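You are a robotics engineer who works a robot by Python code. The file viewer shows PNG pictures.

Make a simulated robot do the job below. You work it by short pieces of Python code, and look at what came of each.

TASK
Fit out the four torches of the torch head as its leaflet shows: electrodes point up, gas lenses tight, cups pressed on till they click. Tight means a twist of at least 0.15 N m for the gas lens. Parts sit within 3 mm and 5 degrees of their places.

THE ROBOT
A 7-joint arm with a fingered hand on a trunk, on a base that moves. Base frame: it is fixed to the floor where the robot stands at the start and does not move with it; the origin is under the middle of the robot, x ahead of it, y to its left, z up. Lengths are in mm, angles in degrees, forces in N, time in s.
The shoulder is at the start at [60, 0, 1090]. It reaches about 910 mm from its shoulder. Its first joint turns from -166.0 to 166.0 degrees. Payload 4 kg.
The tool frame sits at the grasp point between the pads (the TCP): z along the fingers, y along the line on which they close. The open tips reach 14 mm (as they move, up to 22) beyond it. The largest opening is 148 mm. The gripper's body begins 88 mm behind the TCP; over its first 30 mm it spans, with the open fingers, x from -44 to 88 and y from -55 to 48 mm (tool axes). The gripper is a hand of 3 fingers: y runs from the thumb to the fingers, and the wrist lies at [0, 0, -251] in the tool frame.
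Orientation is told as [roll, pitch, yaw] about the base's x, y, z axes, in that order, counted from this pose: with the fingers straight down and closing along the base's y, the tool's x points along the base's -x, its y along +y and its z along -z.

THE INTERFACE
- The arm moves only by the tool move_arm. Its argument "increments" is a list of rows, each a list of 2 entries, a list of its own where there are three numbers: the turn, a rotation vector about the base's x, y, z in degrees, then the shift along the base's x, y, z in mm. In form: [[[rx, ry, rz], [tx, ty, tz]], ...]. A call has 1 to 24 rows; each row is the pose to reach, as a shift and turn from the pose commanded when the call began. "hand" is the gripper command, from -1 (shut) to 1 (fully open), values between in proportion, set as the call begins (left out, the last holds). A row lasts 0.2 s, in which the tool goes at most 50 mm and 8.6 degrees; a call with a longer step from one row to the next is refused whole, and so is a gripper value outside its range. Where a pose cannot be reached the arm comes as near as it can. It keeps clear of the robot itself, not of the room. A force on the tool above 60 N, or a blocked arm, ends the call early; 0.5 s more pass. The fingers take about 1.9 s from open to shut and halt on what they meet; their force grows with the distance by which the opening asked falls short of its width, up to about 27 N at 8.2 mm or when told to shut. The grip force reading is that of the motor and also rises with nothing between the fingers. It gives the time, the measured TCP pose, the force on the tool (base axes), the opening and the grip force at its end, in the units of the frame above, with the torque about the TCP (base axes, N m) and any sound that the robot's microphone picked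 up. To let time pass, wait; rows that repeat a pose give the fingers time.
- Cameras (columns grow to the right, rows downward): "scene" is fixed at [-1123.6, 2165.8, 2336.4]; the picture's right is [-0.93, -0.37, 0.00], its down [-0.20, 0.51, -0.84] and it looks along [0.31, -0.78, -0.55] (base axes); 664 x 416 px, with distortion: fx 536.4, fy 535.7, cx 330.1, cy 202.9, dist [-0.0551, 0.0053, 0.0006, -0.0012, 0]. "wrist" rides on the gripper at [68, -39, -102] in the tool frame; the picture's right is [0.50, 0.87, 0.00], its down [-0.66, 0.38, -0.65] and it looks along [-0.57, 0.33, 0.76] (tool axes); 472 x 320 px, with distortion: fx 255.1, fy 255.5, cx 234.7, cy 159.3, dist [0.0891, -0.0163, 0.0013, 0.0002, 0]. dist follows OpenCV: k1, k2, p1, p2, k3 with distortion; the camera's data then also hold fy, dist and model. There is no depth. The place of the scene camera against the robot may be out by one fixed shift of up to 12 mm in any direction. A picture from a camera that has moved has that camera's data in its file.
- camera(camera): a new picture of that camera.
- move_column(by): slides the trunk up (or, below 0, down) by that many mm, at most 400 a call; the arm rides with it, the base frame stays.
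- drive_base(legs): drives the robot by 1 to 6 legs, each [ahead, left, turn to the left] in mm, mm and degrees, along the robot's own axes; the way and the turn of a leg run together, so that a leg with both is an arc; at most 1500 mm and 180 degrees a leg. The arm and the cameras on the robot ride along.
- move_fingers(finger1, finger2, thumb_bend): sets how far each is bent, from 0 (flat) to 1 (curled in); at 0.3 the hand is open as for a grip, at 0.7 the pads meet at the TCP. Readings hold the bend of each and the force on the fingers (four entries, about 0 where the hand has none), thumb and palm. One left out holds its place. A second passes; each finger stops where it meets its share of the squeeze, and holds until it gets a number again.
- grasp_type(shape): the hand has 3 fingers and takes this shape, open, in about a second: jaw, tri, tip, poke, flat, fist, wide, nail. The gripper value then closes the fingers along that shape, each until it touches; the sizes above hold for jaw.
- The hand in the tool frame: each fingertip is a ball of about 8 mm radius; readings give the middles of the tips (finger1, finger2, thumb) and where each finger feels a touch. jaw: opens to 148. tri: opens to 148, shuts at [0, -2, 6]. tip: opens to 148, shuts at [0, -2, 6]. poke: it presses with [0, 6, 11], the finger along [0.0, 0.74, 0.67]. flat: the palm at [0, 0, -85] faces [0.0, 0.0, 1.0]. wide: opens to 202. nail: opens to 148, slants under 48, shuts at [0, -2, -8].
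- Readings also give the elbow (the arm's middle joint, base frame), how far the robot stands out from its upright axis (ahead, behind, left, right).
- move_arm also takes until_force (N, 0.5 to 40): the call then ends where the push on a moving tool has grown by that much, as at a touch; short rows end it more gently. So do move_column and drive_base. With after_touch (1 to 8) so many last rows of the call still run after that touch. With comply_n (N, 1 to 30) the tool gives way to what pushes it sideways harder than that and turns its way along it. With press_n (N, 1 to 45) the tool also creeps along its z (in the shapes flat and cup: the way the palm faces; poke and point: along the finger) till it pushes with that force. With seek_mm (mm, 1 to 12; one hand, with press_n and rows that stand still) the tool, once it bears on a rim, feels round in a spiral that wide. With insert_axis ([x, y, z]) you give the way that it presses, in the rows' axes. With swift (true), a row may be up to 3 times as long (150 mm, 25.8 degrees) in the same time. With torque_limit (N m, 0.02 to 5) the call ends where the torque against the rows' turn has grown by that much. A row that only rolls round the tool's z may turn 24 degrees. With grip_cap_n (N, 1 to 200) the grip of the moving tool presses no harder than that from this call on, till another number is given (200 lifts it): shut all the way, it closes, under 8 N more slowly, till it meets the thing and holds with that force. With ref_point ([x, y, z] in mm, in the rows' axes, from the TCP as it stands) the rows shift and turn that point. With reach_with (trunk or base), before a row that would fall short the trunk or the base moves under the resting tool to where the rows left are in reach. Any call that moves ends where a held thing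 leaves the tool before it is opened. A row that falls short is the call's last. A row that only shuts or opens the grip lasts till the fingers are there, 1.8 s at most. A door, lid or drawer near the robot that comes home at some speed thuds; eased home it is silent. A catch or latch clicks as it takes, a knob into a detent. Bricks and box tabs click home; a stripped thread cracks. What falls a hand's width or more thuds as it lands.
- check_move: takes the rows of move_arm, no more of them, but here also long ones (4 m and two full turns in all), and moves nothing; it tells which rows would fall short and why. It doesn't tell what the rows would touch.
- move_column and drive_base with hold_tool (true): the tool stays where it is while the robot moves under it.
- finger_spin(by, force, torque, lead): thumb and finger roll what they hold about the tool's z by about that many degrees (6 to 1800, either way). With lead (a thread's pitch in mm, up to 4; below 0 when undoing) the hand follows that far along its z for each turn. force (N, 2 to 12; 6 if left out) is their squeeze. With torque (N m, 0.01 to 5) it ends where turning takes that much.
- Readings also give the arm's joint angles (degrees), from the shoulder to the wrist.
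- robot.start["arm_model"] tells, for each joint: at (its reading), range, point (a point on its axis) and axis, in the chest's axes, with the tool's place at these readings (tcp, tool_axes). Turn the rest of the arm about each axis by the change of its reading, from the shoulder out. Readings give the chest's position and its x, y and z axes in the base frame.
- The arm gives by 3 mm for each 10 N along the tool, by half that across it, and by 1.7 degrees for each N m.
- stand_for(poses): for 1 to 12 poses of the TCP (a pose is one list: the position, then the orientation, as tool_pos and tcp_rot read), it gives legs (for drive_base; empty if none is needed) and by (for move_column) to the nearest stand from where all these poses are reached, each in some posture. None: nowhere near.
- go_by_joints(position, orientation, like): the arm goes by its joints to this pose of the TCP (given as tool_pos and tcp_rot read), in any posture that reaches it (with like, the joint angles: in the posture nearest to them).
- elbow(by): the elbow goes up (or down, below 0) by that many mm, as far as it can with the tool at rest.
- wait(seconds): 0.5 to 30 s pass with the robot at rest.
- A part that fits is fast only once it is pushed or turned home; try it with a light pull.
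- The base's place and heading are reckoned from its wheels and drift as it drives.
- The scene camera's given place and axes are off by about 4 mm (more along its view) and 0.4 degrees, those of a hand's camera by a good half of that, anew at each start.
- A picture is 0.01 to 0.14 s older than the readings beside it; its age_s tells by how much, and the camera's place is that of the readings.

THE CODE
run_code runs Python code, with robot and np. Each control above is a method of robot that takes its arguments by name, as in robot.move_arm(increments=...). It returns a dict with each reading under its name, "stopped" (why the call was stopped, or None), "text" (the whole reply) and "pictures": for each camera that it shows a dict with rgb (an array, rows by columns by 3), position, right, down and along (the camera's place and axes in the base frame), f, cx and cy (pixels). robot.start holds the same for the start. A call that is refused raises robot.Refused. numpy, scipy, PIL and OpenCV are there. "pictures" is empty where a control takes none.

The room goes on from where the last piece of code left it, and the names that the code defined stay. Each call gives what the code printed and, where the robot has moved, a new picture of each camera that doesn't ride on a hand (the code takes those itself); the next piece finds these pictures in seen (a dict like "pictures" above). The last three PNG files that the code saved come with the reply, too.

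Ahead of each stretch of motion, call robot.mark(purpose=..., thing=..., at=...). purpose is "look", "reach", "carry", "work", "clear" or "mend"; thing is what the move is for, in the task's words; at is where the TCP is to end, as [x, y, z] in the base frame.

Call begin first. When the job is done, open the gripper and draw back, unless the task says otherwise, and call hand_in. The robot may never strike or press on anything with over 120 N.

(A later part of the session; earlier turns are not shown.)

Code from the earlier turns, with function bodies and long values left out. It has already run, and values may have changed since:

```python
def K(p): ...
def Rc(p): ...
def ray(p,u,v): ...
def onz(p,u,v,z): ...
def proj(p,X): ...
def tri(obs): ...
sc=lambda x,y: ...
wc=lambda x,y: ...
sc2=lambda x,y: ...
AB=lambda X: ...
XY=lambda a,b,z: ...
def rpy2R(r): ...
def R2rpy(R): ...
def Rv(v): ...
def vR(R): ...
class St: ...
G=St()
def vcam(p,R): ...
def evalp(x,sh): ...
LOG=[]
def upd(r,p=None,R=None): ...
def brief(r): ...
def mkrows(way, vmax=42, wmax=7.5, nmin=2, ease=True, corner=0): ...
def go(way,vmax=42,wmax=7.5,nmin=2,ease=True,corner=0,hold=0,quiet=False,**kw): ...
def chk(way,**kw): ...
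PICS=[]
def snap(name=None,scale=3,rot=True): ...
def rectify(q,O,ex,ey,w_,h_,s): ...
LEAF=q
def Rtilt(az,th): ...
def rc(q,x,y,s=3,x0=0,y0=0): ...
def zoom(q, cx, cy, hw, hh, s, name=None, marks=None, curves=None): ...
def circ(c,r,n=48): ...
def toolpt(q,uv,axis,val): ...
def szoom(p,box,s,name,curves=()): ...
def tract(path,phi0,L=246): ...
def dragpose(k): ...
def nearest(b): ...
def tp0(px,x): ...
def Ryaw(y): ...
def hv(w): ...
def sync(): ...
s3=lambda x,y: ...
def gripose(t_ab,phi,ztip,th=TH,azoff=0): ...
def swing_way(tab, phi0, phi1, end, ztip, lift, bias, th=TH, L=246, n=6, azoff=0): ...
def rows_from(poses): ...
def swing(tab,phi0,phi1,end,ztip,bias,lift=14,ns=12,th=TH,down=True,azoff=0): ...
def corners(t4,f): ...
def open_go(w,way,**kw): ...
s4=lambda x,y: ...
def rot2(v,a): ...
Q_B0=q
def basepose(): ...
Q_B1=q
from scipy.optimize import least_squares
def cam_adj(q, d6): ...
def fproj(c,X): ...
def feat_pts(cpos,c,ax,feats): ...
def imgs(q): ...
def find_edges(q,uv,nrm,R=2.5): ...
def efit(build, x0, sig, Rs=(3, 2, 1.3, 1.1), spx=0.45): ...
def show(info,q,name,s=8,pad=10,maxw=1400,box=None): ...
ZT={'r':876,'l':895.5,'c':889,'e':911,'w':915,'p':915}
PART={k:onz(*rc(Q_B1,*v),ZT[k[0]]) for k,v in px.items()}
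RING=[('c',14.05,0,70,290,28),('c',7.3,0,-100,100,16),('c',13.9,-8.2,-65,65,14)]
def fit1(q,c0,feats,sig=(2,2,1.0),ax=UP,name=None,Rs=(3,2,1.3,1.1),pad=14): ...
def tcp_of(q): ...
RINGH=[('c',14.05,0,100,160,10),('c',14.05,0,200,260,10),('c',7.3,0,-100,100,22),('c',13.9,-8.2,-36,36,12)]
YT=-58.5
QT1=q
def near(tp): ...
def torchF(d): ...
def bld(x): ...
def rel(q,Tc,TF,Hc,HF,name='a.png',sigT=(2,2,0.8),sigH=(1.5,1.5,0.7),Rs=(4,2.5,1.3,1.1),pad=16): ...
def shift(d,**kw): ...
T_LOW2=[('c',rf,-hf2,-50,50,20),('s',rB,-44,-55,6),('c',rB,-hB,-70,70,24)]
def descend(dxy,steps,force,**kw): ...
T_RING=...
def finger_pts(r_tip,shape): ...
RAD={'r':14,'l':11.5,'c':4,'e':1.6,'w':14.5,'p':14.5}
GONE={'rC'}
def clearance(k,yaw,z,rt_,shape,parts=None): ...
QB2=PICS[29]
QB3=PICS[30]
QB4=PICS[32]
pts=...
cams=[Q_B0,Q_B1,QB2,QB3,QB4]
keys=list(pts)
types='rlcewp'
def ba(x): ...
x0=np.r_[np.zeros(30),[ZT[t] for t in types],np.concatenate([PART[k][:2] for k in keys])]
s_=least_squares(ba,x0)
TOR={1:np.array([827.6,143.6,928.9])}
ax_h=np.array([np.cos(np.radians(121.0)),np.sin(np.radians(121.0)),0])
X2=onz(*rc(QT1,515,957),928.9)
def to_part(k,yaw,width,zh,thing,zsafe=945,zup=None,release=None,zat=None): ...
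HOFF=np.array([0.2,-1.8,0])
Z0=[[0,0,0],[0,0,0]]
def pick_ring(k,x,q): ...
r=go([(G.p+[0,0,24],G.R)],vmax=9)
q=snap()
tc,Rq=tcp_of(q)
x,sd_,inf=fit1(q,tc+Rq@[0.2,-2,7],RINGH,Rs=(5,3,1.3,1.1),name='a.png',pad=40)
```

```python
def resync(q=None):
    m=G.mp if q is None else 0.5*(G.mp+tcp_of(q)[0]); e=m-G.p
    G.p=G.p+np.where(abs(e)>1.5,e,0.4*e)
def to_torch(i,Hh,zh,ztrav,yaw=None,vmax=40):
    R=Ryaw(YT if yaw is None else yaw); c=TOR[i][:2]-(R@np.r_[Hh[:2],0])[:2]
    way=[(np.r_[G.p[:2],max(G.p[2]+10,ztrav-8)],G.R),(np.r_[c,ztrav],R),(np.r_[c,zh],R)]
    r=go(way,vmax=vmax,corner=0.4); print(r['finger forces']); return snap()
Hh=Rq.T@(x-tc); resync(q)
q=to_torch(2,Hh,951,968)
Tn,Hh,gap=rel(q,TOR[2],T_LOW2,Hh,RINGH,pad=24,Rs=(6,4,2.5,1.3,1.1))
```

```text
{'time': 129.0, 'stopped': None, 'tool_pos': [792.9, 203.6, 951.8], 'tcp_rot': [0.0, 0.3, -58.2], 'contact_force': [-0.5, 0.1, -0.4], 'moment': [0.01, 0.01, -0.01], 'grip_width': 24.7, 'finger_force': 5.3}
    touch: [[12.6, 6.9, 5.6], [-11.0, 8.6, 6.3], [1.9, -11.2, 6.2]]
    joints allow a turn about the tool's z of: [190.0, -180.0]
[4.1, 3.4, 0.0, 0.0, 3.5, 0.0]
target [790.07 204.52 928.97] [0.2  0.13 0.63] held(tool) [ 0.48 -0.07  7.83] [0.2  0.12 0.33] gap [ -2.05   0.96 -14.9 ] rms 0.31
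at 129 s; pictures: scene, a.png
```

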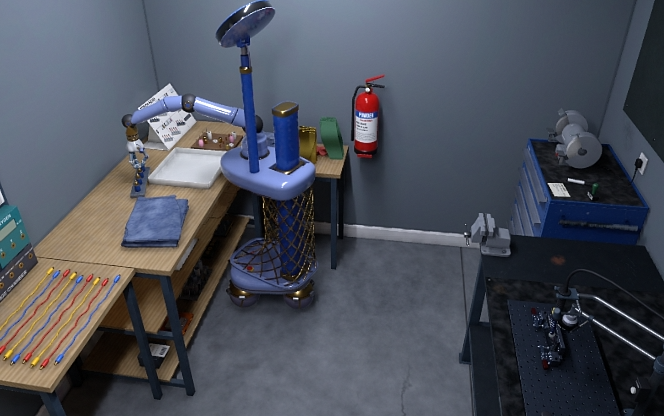

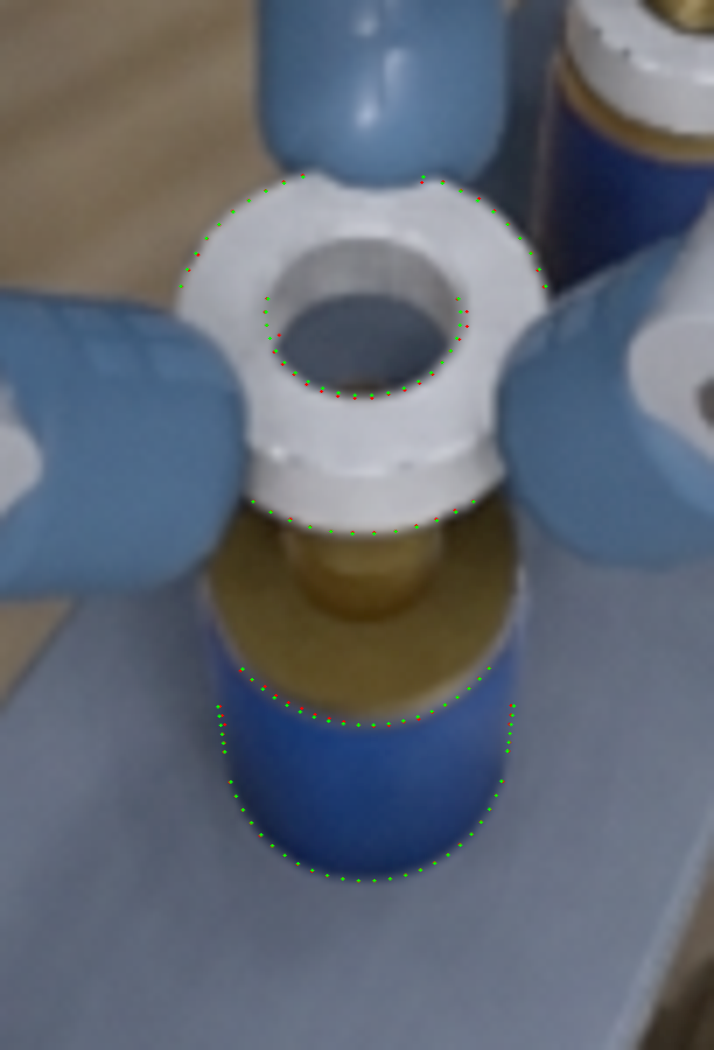

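```python
def steps_for(dist,entry,fast=3.0,slow=1.5):
    # slow through the entry (first contact at 'entry' mm) and at the seat
    s=[];z=0
    while z<dist-1e-6:
        st=slow if (entry-3<z<entry+2 or z>dist-4) else fast
        if z<=entry-3: st=min(st,max(entry-2-z,slow))
        st=min(st,dist-z); s.append(st); z+=st
    return s
def place_ring(i,gap,Hh):
    r=descend(gap[:2],steps_for(-gap[2]+9.8+0.6,-gap[2]-8.2),2.5); print(r['finger forces'])
    q=snap()
    Tn,H2,g2=rel(q,TOR[i],T_RING,Hh,RINGH[:2]+RINGH[3:],pad=24,Rs=(5,3,1.3,1.1)); return Tn,g2
TOBS={1:[np.array([827.62,142.85,928.87]),np.array([827.82,143.49,929.59]),np.array([828.16,144.21,928.8]),np.array([826.74,142.91,928.9])],2:[Tn],3:[],4:[]}
TOR[2]=Tn
Tn,g2=place_ring(2,gap,Hh); TOBS[2].append(Tn)
```

```text
{'time': 132.0, 'stopped': "stopped in row 11: the force on the tool changed by as much as was asked; the commanded pose now lies on the row's line, as far along as the tool got", 'tool_pos': [789.4, 204.8, 927.1], 'tcp_rot': [0.1, 0.4, -58.1], 'contact_force': [0.1, 0.6, 1.6], 'moment': [0.03, 0.01, 0.0], 'grip_width': 23.4, 'finger_force': 4.6}
    touch: [[11.9, 7.2, 5.4], [-10.8, 7.5, 6.4], [1.2, -11.5, 6.9]]
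    joints allow a turn about the tool's z of: [190.0, -190.0]
    stopped in row 11: the force on the tool changed by as much as was asked; the commanded pose now lies on the row's line, as far along as the tool got
[5.0, 4.0, 0.0, 0.0, 3.9, 0.0]
target [790.34 203.62 929.39] [0.14 0.09 0.27] held(tool) [-0.14  0.09  8.1 ] [0.2  0.13 0.33] gap [ 0.55 -0.65  9.27] rms 0.27
at 132 s; pictures: scene, a.png
```

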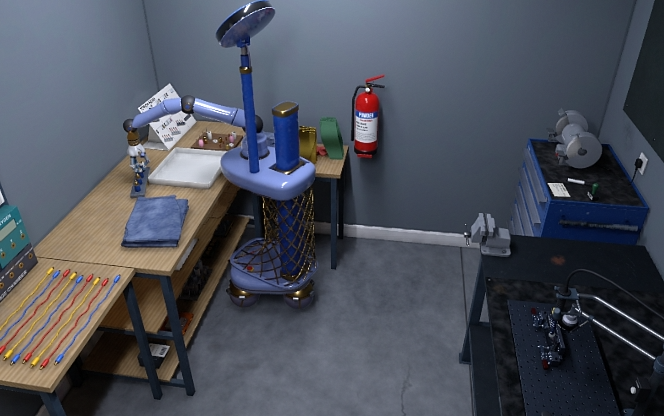

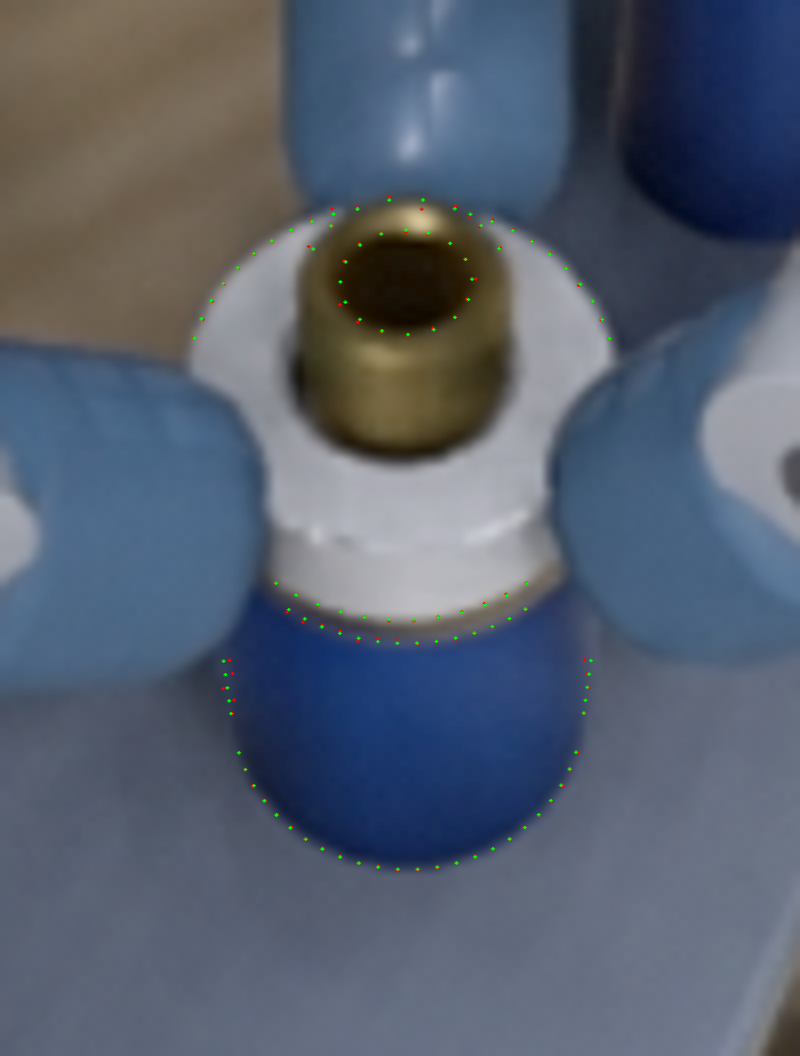

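```python
q=to_part('rB',-136,36,925,'insulator ring',zup=968,release=True,zat=884)
x,sd_,inf=fit1(q,PART['rB'],RING,Rs=(5,3,1.3,1.1),name='a.png',pad=70); tc,Rq=tcp_of(q); print(x,sd_,inf['rms'],x-tc,G.p,G.last['fingertips'])
```

```text
{'time': 136.5, 'stopped': None, 'tool_pos': [641.6, -316.5, 925.5], 'tcp_rot': [-0.1, -0.4, -136.3], 'contact_force': [-0.5, -0.2, 1.2], 'moment': [-0.02, -0.01, -0.02], 'grip_width': 36.3, 'finger_force': 0.1}
    joints allow a turn about the tool's z of: [200.0, -230.0]
[ 643.91 -317.26  877.79] [0.09 0.24 0.47] 0.23203770609872199 [  1.55  -1.17 -48.83] [ 643.52 -317.67  925.  ] [[22.8, 12.9, 6.4], [-22.2, 12.9, 6.9], [-0.3, -26.2, 6.0]]
at 137 s; pictures: scene, a.png
```

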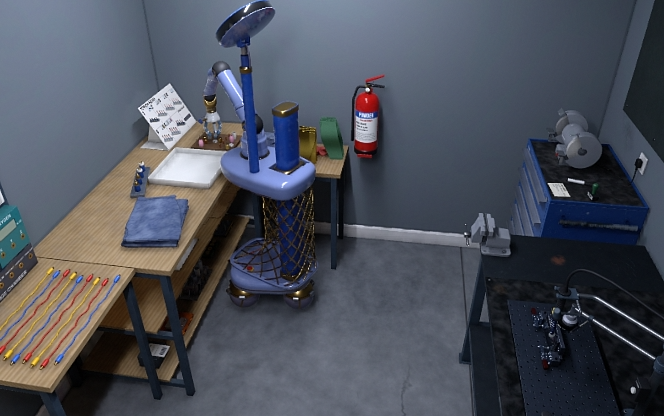

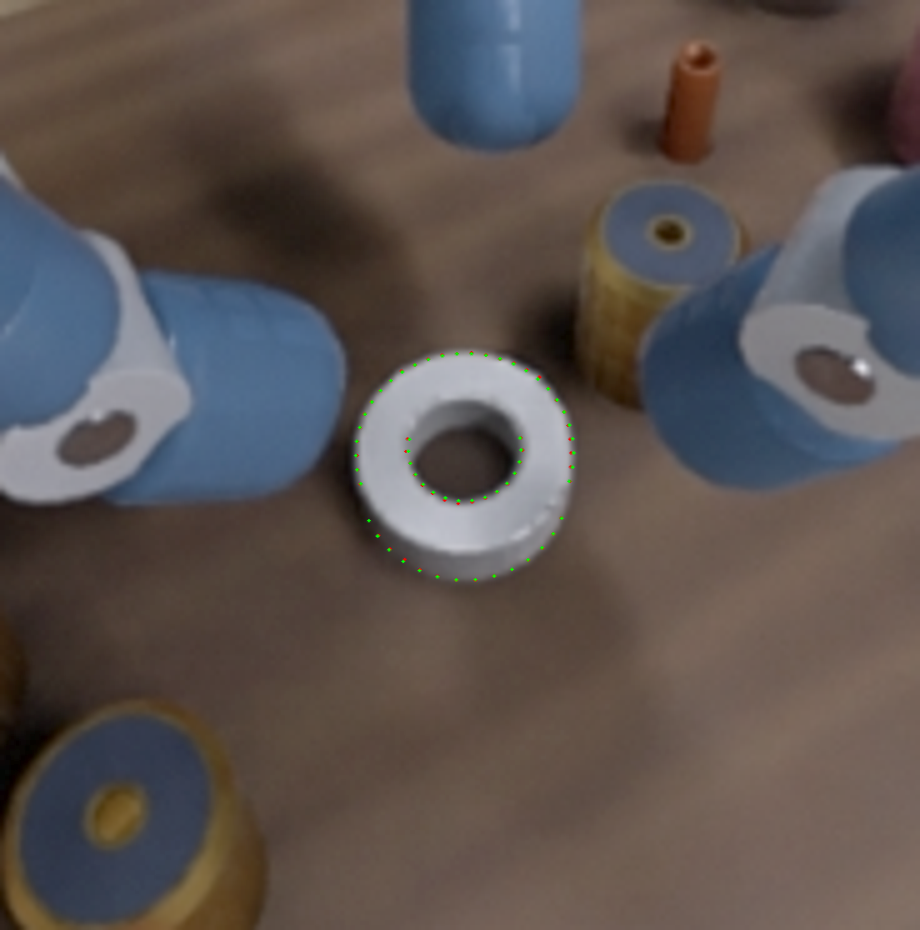

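```python
HOFF=np.array([0.2,-0.8,0])
def corr(target,q,Hoff,w=0.5):
    tc,Rq=tcp_of(q); return target-Rq@np.array(Hoff)-(w*tc+(1-w)*G.p)
def pick_ring(k,x,q):
    d=corr(x,q,HOFF); d[2]+=7.5+0.6
    r=go([(G.p+[d[0],d[1],d[2]+25],G.R),(G.p+d,G.R)],vmax=11,quiet=True)
    r=robot.move_arm(increments=[Z0]*4,press_n=3); upd(r); brief(r)
    assert abs(G.mp[2]-884.5)<3 and max(abs(np.array(r['contact_force'][:2])))<2.5
    r=robot.move_arm(increments=[Z0]*2,press_n=3,hand=-1,grip_cap_n=5); upd(r); brief(r); print(r['finger forces'],r['fingertips'])
    GONE.add(k); G.p[2]-=2
pick_ring('rB',x,q)
TOR[1]=np.mean(TOBS[1],0);TOR[2]=np.mean(TOBS[2],0); ax_h=(TOR[2]-TOR[1])*[1,1,0]; print(np.linalg.norm(ax_h)); ax_h/=np.linalg.norm(ax_h)
TOR[3]=TOR[2]+72*ax_h
robot.mark(purpose='carry',thing='insulator ring',at=(TOR[3]+[0,0,-2]).round().tolist())
Hh=np.array([0.4,-0.5,7.7])
R=Ryaw(YT); c=TOR[3][:2]-(R@np.r_[Hh[:2],0])[:2]
r=go([(G.p+[0,0,20],G.R)],vmax=9,quiet=True)
assert r['grip_width']>20
q=to_torch(3,Hh,950,968); print(G.p)
Tn,Hh,gap=rel(q,TOR[3],T_LOW2,Hh,RINGH,pad=24,Rs=(6,4,2.5,1.3,1.1))
```

```text
{'time': 138.9, 'stopped': None, 'tool_pos': [646.4, -318.6, 885.6], 'tcp_rot': [0.1, -0.3, -136.2], 'contact_force': [-0.1, -0.5, 4.1], 'moment': [-0.03, -0.02, -0.03], 'grip_width': 36.1, 'finger_force': 0.0}
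    mean force: [0.43, 0.04, 3.54]
    touch: [[22.9, 10.8, 15.4], [-21.9, 14.3, 15.0], -]
    joints allow a turn about the tool's z of: [200.0, -230.0]
{'time': 140.2, 'stopped': None, 'tool_pos': [646.4, -318.7, 885.6], 'tcp_rot': [0.0, -0.4, -136.2], 'contact_force': [0.1, 0.0, 0.6], 'moment': [0.0, 0.02, -0.01], 'grip_width': 22.1, 'finger_force': 5.1}
    mean force: [0.1, 0.55, 2.71]
    touch: [[12.9, 6.2, 6.7], [-11.6, 6.5, 7.6], [0.0, -13.4, 6.9]]
    joints allow a turn about the tool's z of: [200.0, -230.0]
[4.5, 4.3, 0.1, 0.0, 4.5, 0.0] [[16.3, 9.2, 6.1], [-15.7, 10.0, 5.5], [1.0, -19.2, 6.4]]
71.29132286482535
{'time': 145.5, 'stopped': None, 'tool_pos': [753.7, 268.0, 950.1], 'tcp_rot': [0.2, 0.2, -58.5], 'contact_force': [0.0, -0.6, 0.4], 'moment': [0.05, 0.01, -0.01], 'grip_width': 22.3, 'finger_force': 4.6}
    touch: [[11.9, 4.8, 6.7], [-12.1, 4.1, 7.2], [0.0, -13.9, 7.1]]
    joints allow a turn about the tool's z of: [180.0, -190.0]
[3.5, 4.2, 0.1, 0.1, 5.2, 0.0]
[753.09 265.3  950.  ]
target [751.35 266.11 929.6 ] [0.21 0.14 0.63] held(tool) [-0.61 -2.68  8.7 ] [0.19 0.12 0.32] gap [  0.81  -0.31 -13.42] rms 0.24
at 145 s; pictures: scene, a.png
```

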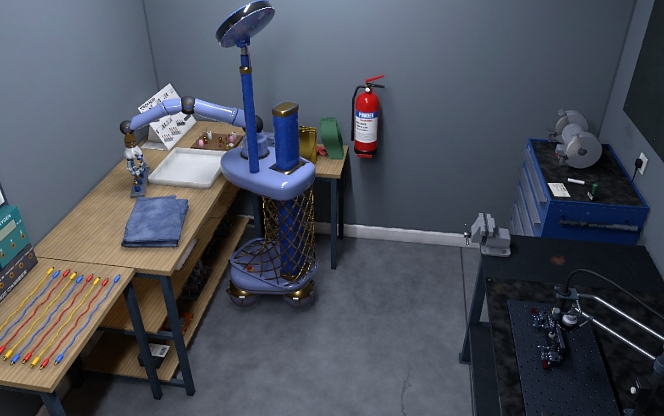

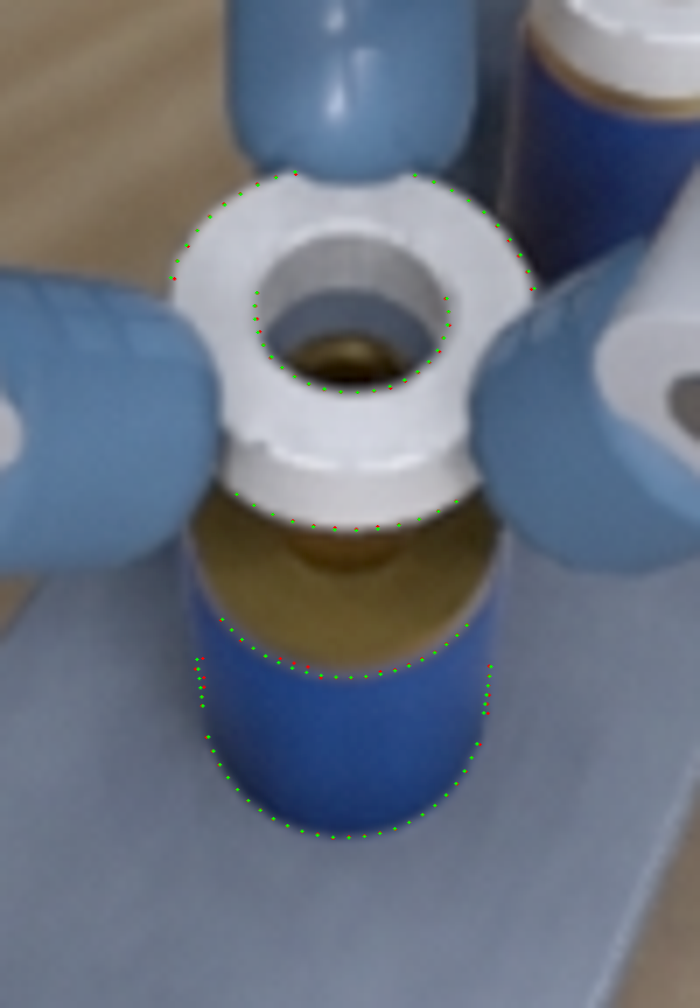

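```python
TOBS[3].append(Tn);TOR[3]=Tn
Tn,g2=place_ring(3,gap,Hh); TOBS[3].append(Tn)
```

```text
{'time': 147.2, 'stopped': "stopped in row 6: the force on the tool changed by as much as was asked; the commanded pose now lies on the row's line, as far along as the tool got", 'tool_pos': [755.0, 265.4, 943.1], 'tcp_rot': [0.1, 0.2, -58.5], 'contact_force': [-0.7, 1.0, -0.5], 'moment': [0.03, 0.04, -0.01], 'grip_width': 23.3, 'finger_force': 4.7}
    touch: [[12.6, 3.6, 6.5], [-12.0, 3.9, 5.7], [1.0, -14.0, 7.9]]
    joints allow a turn about the tool's z of: [180.0, -190.0]
    stopped in row 6: the force on the tool changed by as much as was asked; the commanded pose now lies on the row's line, as far along as the tool got
[4.7, 3.1, 0.0, 0.0, 4.9, 0.0]
target [751.27 266.04 930.67] [0.17 0.12 0.44] held(tool) [ 0.11 -2.51  8.58] [0.2  0.15 0.35] gap [-0.31  0.55 -5.23] rms 0.4
at 147 s; pictures: scene, a.png
```

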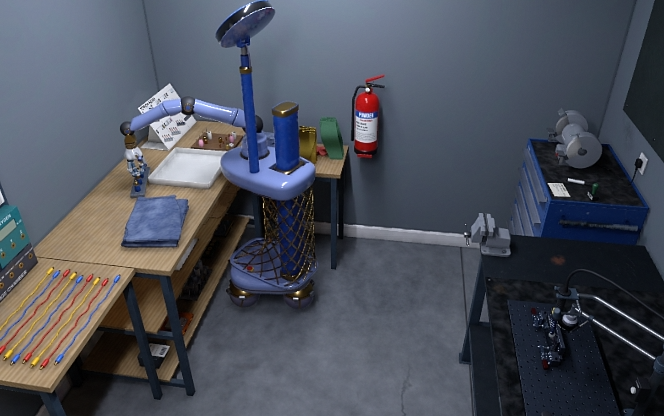

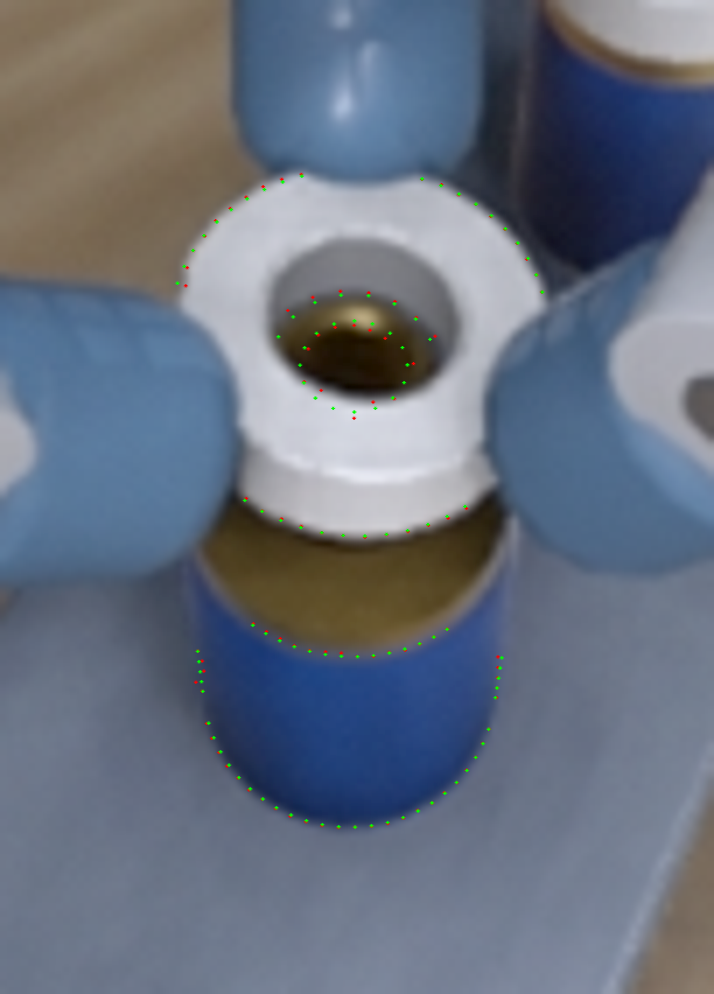

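```python
TRK=[]
def upd(r,p=None,R=None,keepxy=False):
    G.last=r; G.mp=np.array(r['tool_pos'],float); G.mR=rpy2R(r['tcp_rot']); LOG.append(r['text'])
    st=r['stopped']
    if p is not None and (keepxy or (st and "row's line" in st)):
        G.p=np.r_[np.array(p,float)[:2],G.mp[2]-(0.3*r['contact_force'][2] if not st else 0)]; G.R=R
    elif p is None or st: G.p=G.mp.copy(); G.R=G.mR.copy()
    else: G.p=np.array(p,float); G.R=R
    TRK.append((G.p.copy(),G.mp.copy(),np.array(r['contact_force'])))
def press(n,f,**kw):
    r=robot.move_arm(increments=[Z0]*n,press_n=f,**kw); upd(r,G.p,G.R,keepxy=True); return r
G.R=Ryaw(YT); G.p[:2]=[753.9,265.0]
r=descend([-0.6,0.9],[1.5,2,3,3,3,1.5,1.5,1],3); print(r['finger forces'])
q=snap()
Tn,H2,g2=rel(q,TOR[3],T_RING,Hh,RINGH[:2]+RINGH[3:],pad=24,Rs=(5,3,1.3,1.1)); TOBS[3][-1]=Tn
```

```text
{'time': 149.6, 'stopped': "stopped in row 8: the force on the tool changed by as much as was asked; the commanded pose now lies on the row's line, as far along as the tool got", 'tool_pos': [752.8, 266.3, 927.6], 'tcp_rot': [0.1, 0.2, -58.5], 'contact_force': [1.7, 1.0, 0.8], 'moment': [0.0, -0.05, 0.0], 'grip_width': 23.1, 'finger_force': 4.7}
    touch: [[11.4, 5.8, 5.8], [-12.6, 5.8, 6.9], [0.0, -13.1, 6.6]]
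    joints allow a turn about the tool's z of: [180.0, -190.0]
    stopped in row 8: the force on the tool changed by as much as was asked; the commanded pose now lies on the row's line, as far along as the tool got
[5.4, 4.2, 0.1, 0.0, 3.9, 0.0]
target [751.4  265.05 928.79] [0.14 0.1  0.28] held(tool) [-0.72 -1.43  8.26] [0.21 0.14 0.34] gap [ 0.45 -0.12  8.46] rms 0.29
at 150 s; pictures: scene, a.png
```

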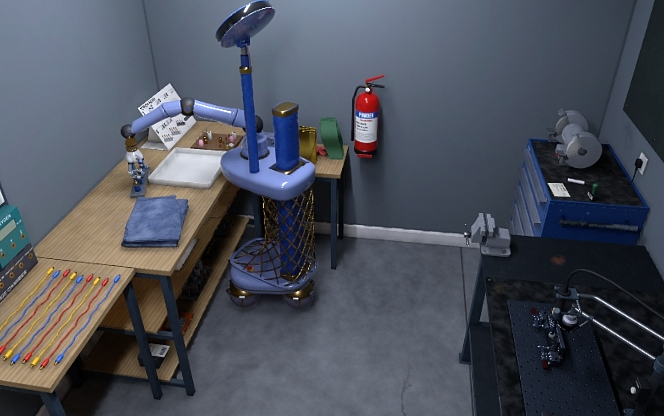

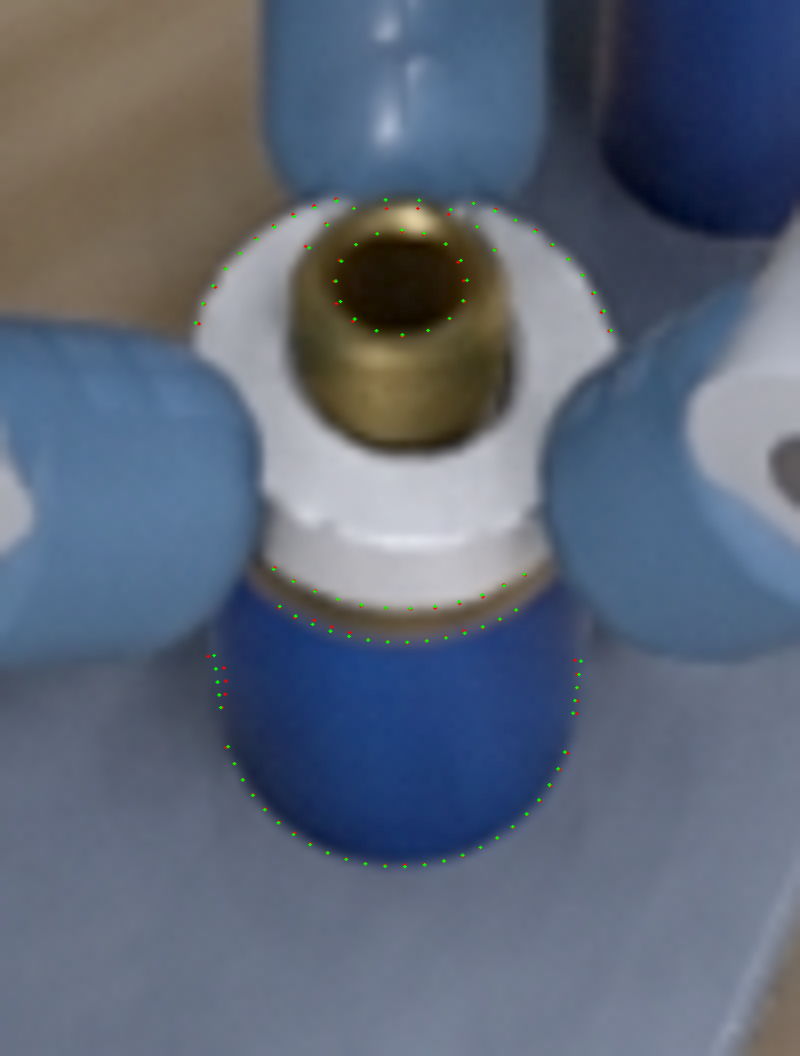

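```python
q=to_part('rD',-137,36,925,'insulator ring',zup=968,release=True,zat=884)
x,sd_,inf=fit1(q,PART['rD'],RING,Rs=(5,3,1.3,1.1),name='a.png',pad=70); tc,Rq=tcp_of(q); print(x,sd_,inf['rms'],x-tc,G.p,tc)
```

```text
{'time': 154.5, 'stopped': None, 'tool_pos': [525.2, -307.6, 927.4], 'tcp_rot': [-0.3, 0.0, -136.9], 'contact_force': [0.6, -0.4, -0.3], 'moment': [0.01, 0.01, 0.01], 'grip_width': 35.0, 'finger_force': 0.0}
    joints allow a turn about the tool's z of: [220.0, -240.0]
[ 526.05 -308.39  877.95] [0.09 0.23 0.46] 0.21062942074232271 [  0.73  -1.79 -50.04] [ 525.6  -309.45  925.  ] [ 525.32 -306.6   927.98]
at 155 s; pictures: scene, a.png
```

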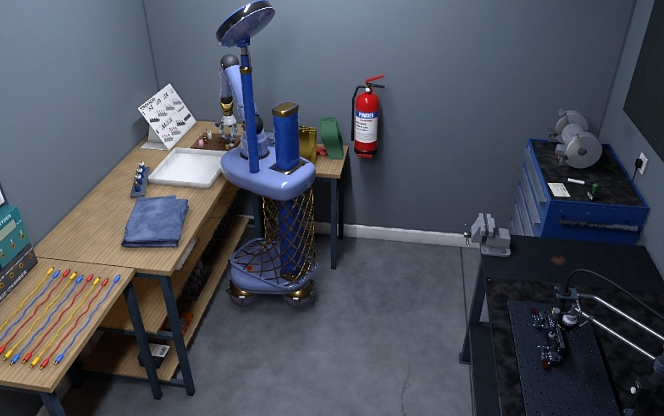

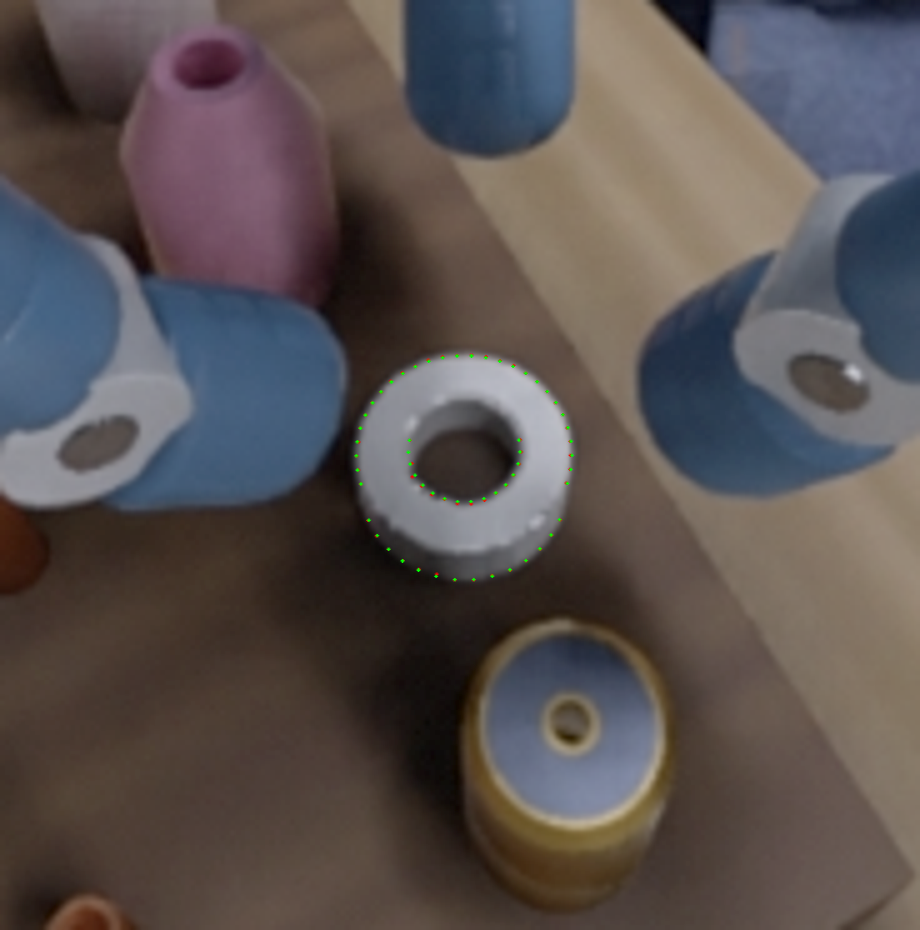

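```python
G.p[2]+=2
def pick_ring(k,x,q):
    d=corr(x,q,HOFF); d[2]+=7.5+0.6
    r=go([(G.p+[d[0],d[1],d[2]+25],G.R),(G.p+d,G.R)],vmax=11,quiet=True); print(G.p)
    r=press(4,3); brief(r)
    assert abs(G.mp[2]-884.5)<3 and max(abs(np.array(r['contact_force'][:2])))<2.5
    r=press(2,3,hand=-1,grip_cap_n=5); brief(r); print(r['finger forces'],r['fingertips'])
    GONE.add(k); G.p[2]-=1
pick_ring('rD',x,q)
TOR[3]=np.mean(TOBS[3],0); ax_h=(TOR[3]-TOR[1])*[1,1,0]; print(np.linalg.norm(ax_h)); ax_h/=np.linalg.norm(ax_h)
TOR[4]=TOR[3]+72*ax_h
robot.mark(purpose='carry',thing='insulator ring',at=(TOR[4]+[0,0,-2]).round().tolist())
Hh=np.array([0.2,-1.2,8])
r=go([(G.p+[0,0,20],G.R)],vmax=9,quiet=True)
assert r['grip_width']>20
q=to_torch(4,Hh,950,968); print(G.p,tcp_of(q)[0])
Tn,Hh,gap=rel(q,TOR[4],T_LOW2,Hh,RINGH,pad=24,Rs=(6,4,2.5,1.3,1.1))
```

```text
[ 526.59 -310.54  885.55]
{'time': 156.9, 'stopped': None, 'tool_pos': [527.1, -309.9, 885.0], 'tcp_rot': [-0.2, 0.0, -136.9], 'contact_force': [-0.4, 0.1, 2.7], 'moment': [0.01, -0.07, -0.02], 'grip_width': 35.7, 'finger_force': 0.0}
    mean force: [0.28, -0.13, 2.24]
    touch: [[21.0, 12.8, 15.1], [-21.2, 12.8, 14.2], -]
    joints allow a turn about the tool's z of: [220.0, -240.0]
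{'time': 158.2, 'stopped': None, 'tool_pos': [526.1, -310.1, 884.9], 'tcp_rot': [-0.3, 0.0, -136.9], 'contact_force': [0.1, 0.1, 2.6], 'moment': [0.05, 0.01, 0.02], 'grip_width': 23.6, 'finger_force': 5.0}
    mean force: [0.46, 0.11, 3.29]
    touch: [[13.0, 6.0, 5.6], [-13.6, 6.3, 6.2], [-1.0, -14.1, 9.2]]
    joints allow a turn about the tool's z of: [220.0, -240.0]
[4.4, 4.2, 0.1, 0.0, 7.0, 0.0] [[17.0, 9.8, 5.2], [-16.2, 9.9, 4.7], [0.0, -18.1, 6.7]]
144.02626168492267
{'time': 163.7, 'stopped': None, 'tool_pos': [714.4, 328.1, 949.3], 'tcp_rot': [-0.1, -0.2, -58.8], 'contact_force': [0.0, 0.6, -0.5], 'moment': [0.01, 0.0, -0.01], 'grip_width': 24.3, 'finger_force': 5.1}
    touch: [[14.0, 6.0, 6.7], [-12.3, 6.6, 5.9], [-0.3, -12.4, 5.4]]
    joints allow a turn about the tool's z of: [170.0, -200.0]
[4.0, 3.9, 0.1, 0.1, 4.7, 0.1]
[714.41 327.13 950.  ] [714.25 329.79 950.04]
target [714.7  327.72 929.51] [0.21 0.15 0.61] held(tool) [ 0.15 -0.54  7.95] [0.2  0.12 0.34] gap [  1.01  -1.88 -12.57] rms 0.27
at 164 s; pictures: scene, a.png
```

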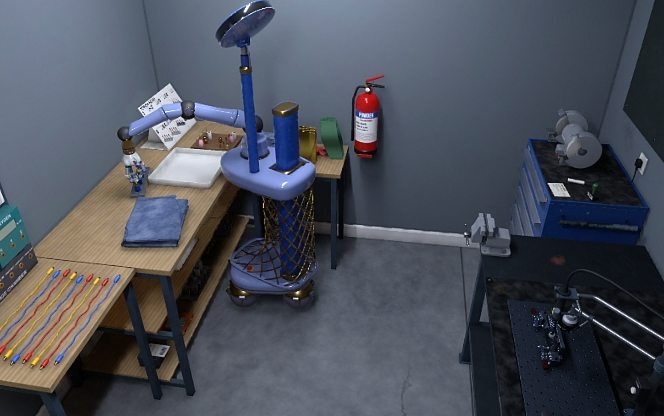

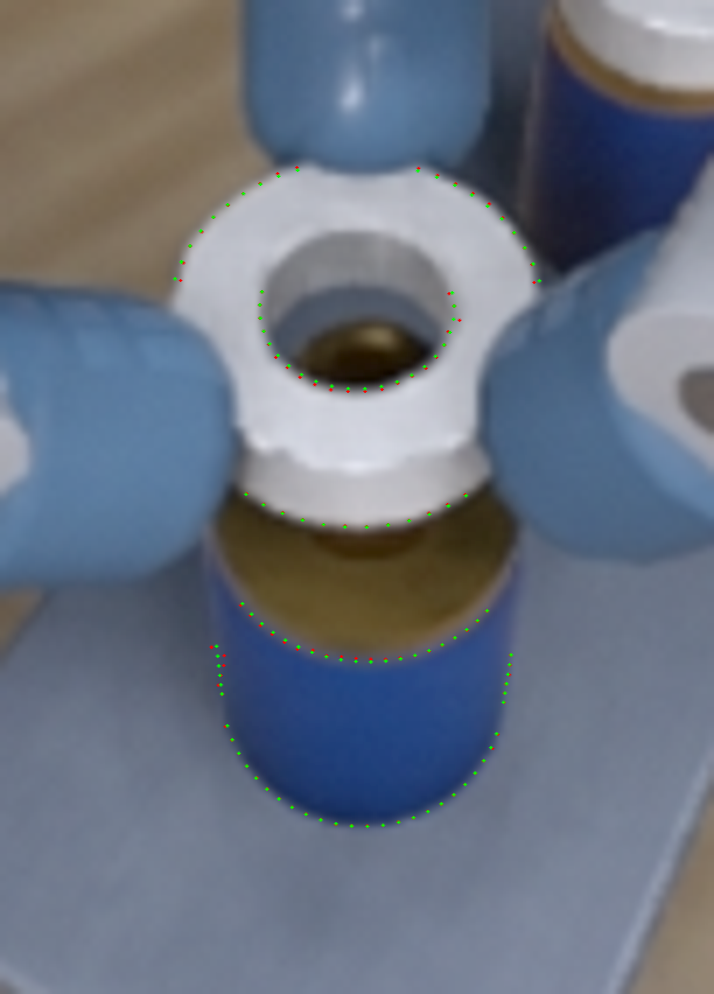

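```python
TOBS[4].append(Tn);TOR[4]=Tn
gap2=gap.copy(); gap2[:2]=[0.7,-0.9]
def place_ring(i,gap,Hh):
    r=descend(gap[:2],steps_for(-gap[2]+9.6+0.6,-gap[2]-8.2),3.5); print(r['finger forces'])
    q=snap()
    Tn,H2,g2=rel(q,TOR[i],T_RING,Hh,RINGH[:2]+RINGH[3:],pad=24,Rs=(5,3,1.3,1.1)); print(G.p,tcp_of(q)[0]); return Tn,g2
Tn,g2=place_ring(4,gap2,Hh); TOBS[4].append(Tn)
for k in ('c1','c2','c3','c4'):
    L_=[(round(float(clearance(k,y,889,(18,9.5),'jaw')[0]),1),y,clearance(k,y,889,(18,9.5),'jaw')[1]) for y in range(-165,-20,5)]
    print(k,sorted(L_)[::-1][:6])
```

```text
{'time': 166.3, 'stopped': None, 'tool_pos': [714.7, 326.0, 926.7], 'tcp_rot': [-0.1, -0.1, -58.7], 'contact_force': [0.5, -0.3, -0.6], 'moment': [-0.02, 0.01, 0.0], 'grip_width': 24.7, 'finger_force': 5.1}
    touch: [[13.0, 6.1, 6.6], [-12.2, 6.6, 5.7], [-0.1, -12.8, 7.6]]
    joints allow a turn about the tool's z of: [180.0, -200.0]
[3.8, 3.5, 0.0, 0.0, 4.8, 0.0]
target [713.04 327.24 928.77] [0.13 0.09 0.27] held(tool) [-0.22 -0.61  8.1 ] [0.2  0.14 0.33] gap [-0.28 -0.22  9.19] rms 0.3
[715.11 326.23 927.23] [713.72 327.98 927.67]
c1 [(10.9, -40, 'c2'), (10.9, -160, 'c2'), (10.7, -35, 'w2'), (10.7, -155, 'w2'), (10.3, -45, 'c2'), (10.3, -165, 'c2')]
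c2 [(0.8, -135, 'w2'), (-2.3, -130, 'p2'), (-2.3, -140, 'w2'), (-3.7, -70, 'l3'), (-4.1, -65, 'w2'), (-5.1, -25, 'w2')]
c3 [(6.3, -115, 'l3'), (5.0, -120, 'l3'), (4.8, -110, 'l3'), (3.3, -125, 'l3'), (3.0, -105, 'l3'), (1.5, -130, 'l3')]
c4 [(19.7, -30, 'l4'), (19.7, -150, 'l4'), (19.0, -25, 'c3'), (19.0, -145, 'c3'), (17.3, -35, 'l4'), (17.3, -155, 'l4')]
at 166 s; pictures: scene, a.png
```

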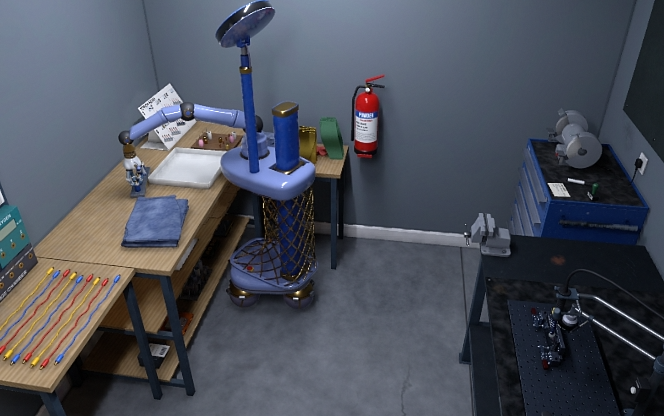

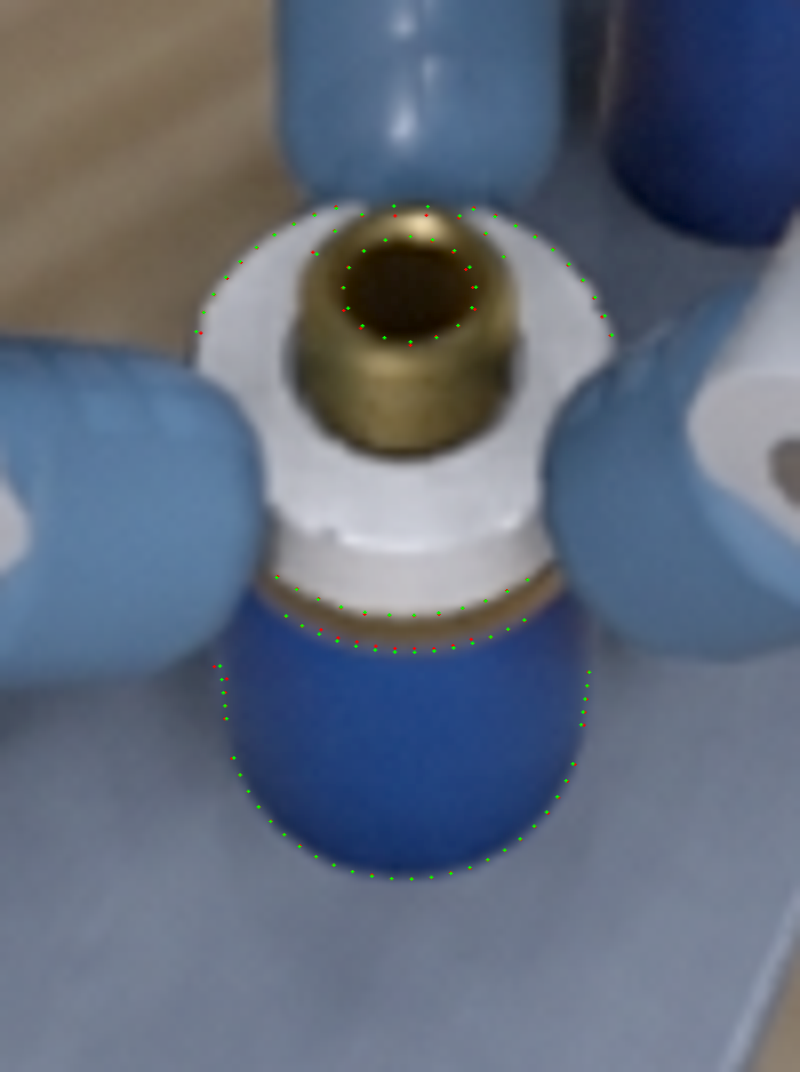

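```python
for i in TOR: TOR[i]=np.mean(TOBS[i],0)
def prof(t,top):
    if t=='p': return [(14.5,top-15),(12.5,top-10),(10,top-5),(7.5,top)]
    if t=='w': return [(14.5,top-14),(13.5,top-7),(12.5,top)]
    return [(RAD[t],top)]
def clearance(k,yaw,z,rt_,shape='jaw'):
    R=Ryaw(yaw);best=(99,None)
    for rr in rt_:
        F=finger_pts(rr,shape);X=np.r_[PART[k][:2],z]+F[:,:3]@R.T
        for j,c in PART.items():
            if j==k or j in GONE: continue
            for rad,top in prof(j[0],c[2]):
                dr=np.maximum(np.linalg.norm(X[:,:2]-c[:2],axis=1)-rad,0);dz=np.maximum(X[:,2]-top-1,0)
                d=(np.hypot(dr,dz)-F[:,3]).min()
                if d<best[0]: best=(d,j)
    return best
def bestyaw(k,z,rt_,n=5):
    L_=[(round(float(clearance(k,y,z,rt_)[0]),1),y,clearance(k,y,z,rt_)[1]) for y in range(-150,-19,3)]
    print(k,sorted(L_)[::-1][:n])
for k in ('c1','c2','c3','c4'): bestyaw(k,890,(17,10))
q=to_part('c4',-45,30,912,'collet',zup=968,release=True,zat=890)
zoom(q,232,135,60,60,9,'a.png')
zoom(LEAF,*rc(LEAF,1110,470)[1:],32,34,16,'b.png');zoom(LEAF,*rc(LEAF,440,660)[1:],45,38,14,'c.png');
```

```text
c1 [(12.2, -36, 'w2'), (12.2, -39, 'c2'), (11.7, -42, 'c2'), (11.4, -45, 'c2'), (11.4, -54, 'c2')]
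c2 [(3.7, -132, 'p2'), (3.1, -135, 'w2'), (2.5, -129, 'p2'), (1.4, -126, 'p2'), (1.3, -138, 'w2')]
c3 [(6.1, -114, 'l3'), (6.0, -117, 'l3'), (5.1, -111, 'l3'), (5.0, -120, 'l3'), (4.1, -108, 'l3')]
c4 [(20.4, -27, 'c3'), (20.4, -147, 'c3'), (19.7, -30, 'l4'), (19.7, -150, 'l4'), (19.3, -24, 'c3')]
{'time': 170.7, 'stopped': None, 'tool_pos': [574.1, -265.6, 912.7], 'tcp_rot': [0.0, 0.2, -45.0], 'contact_force': [-1.6, -0.4, 0.7], 'moment': [0.02, 0.03, 0.0], 'grip_width': 29.7, 'finger_force': 0.0}
    joints allow a turn about the tool's z of: [300.0, -150.0]
at 171 s; pictures: scene, a.png, b.png, c.png
```

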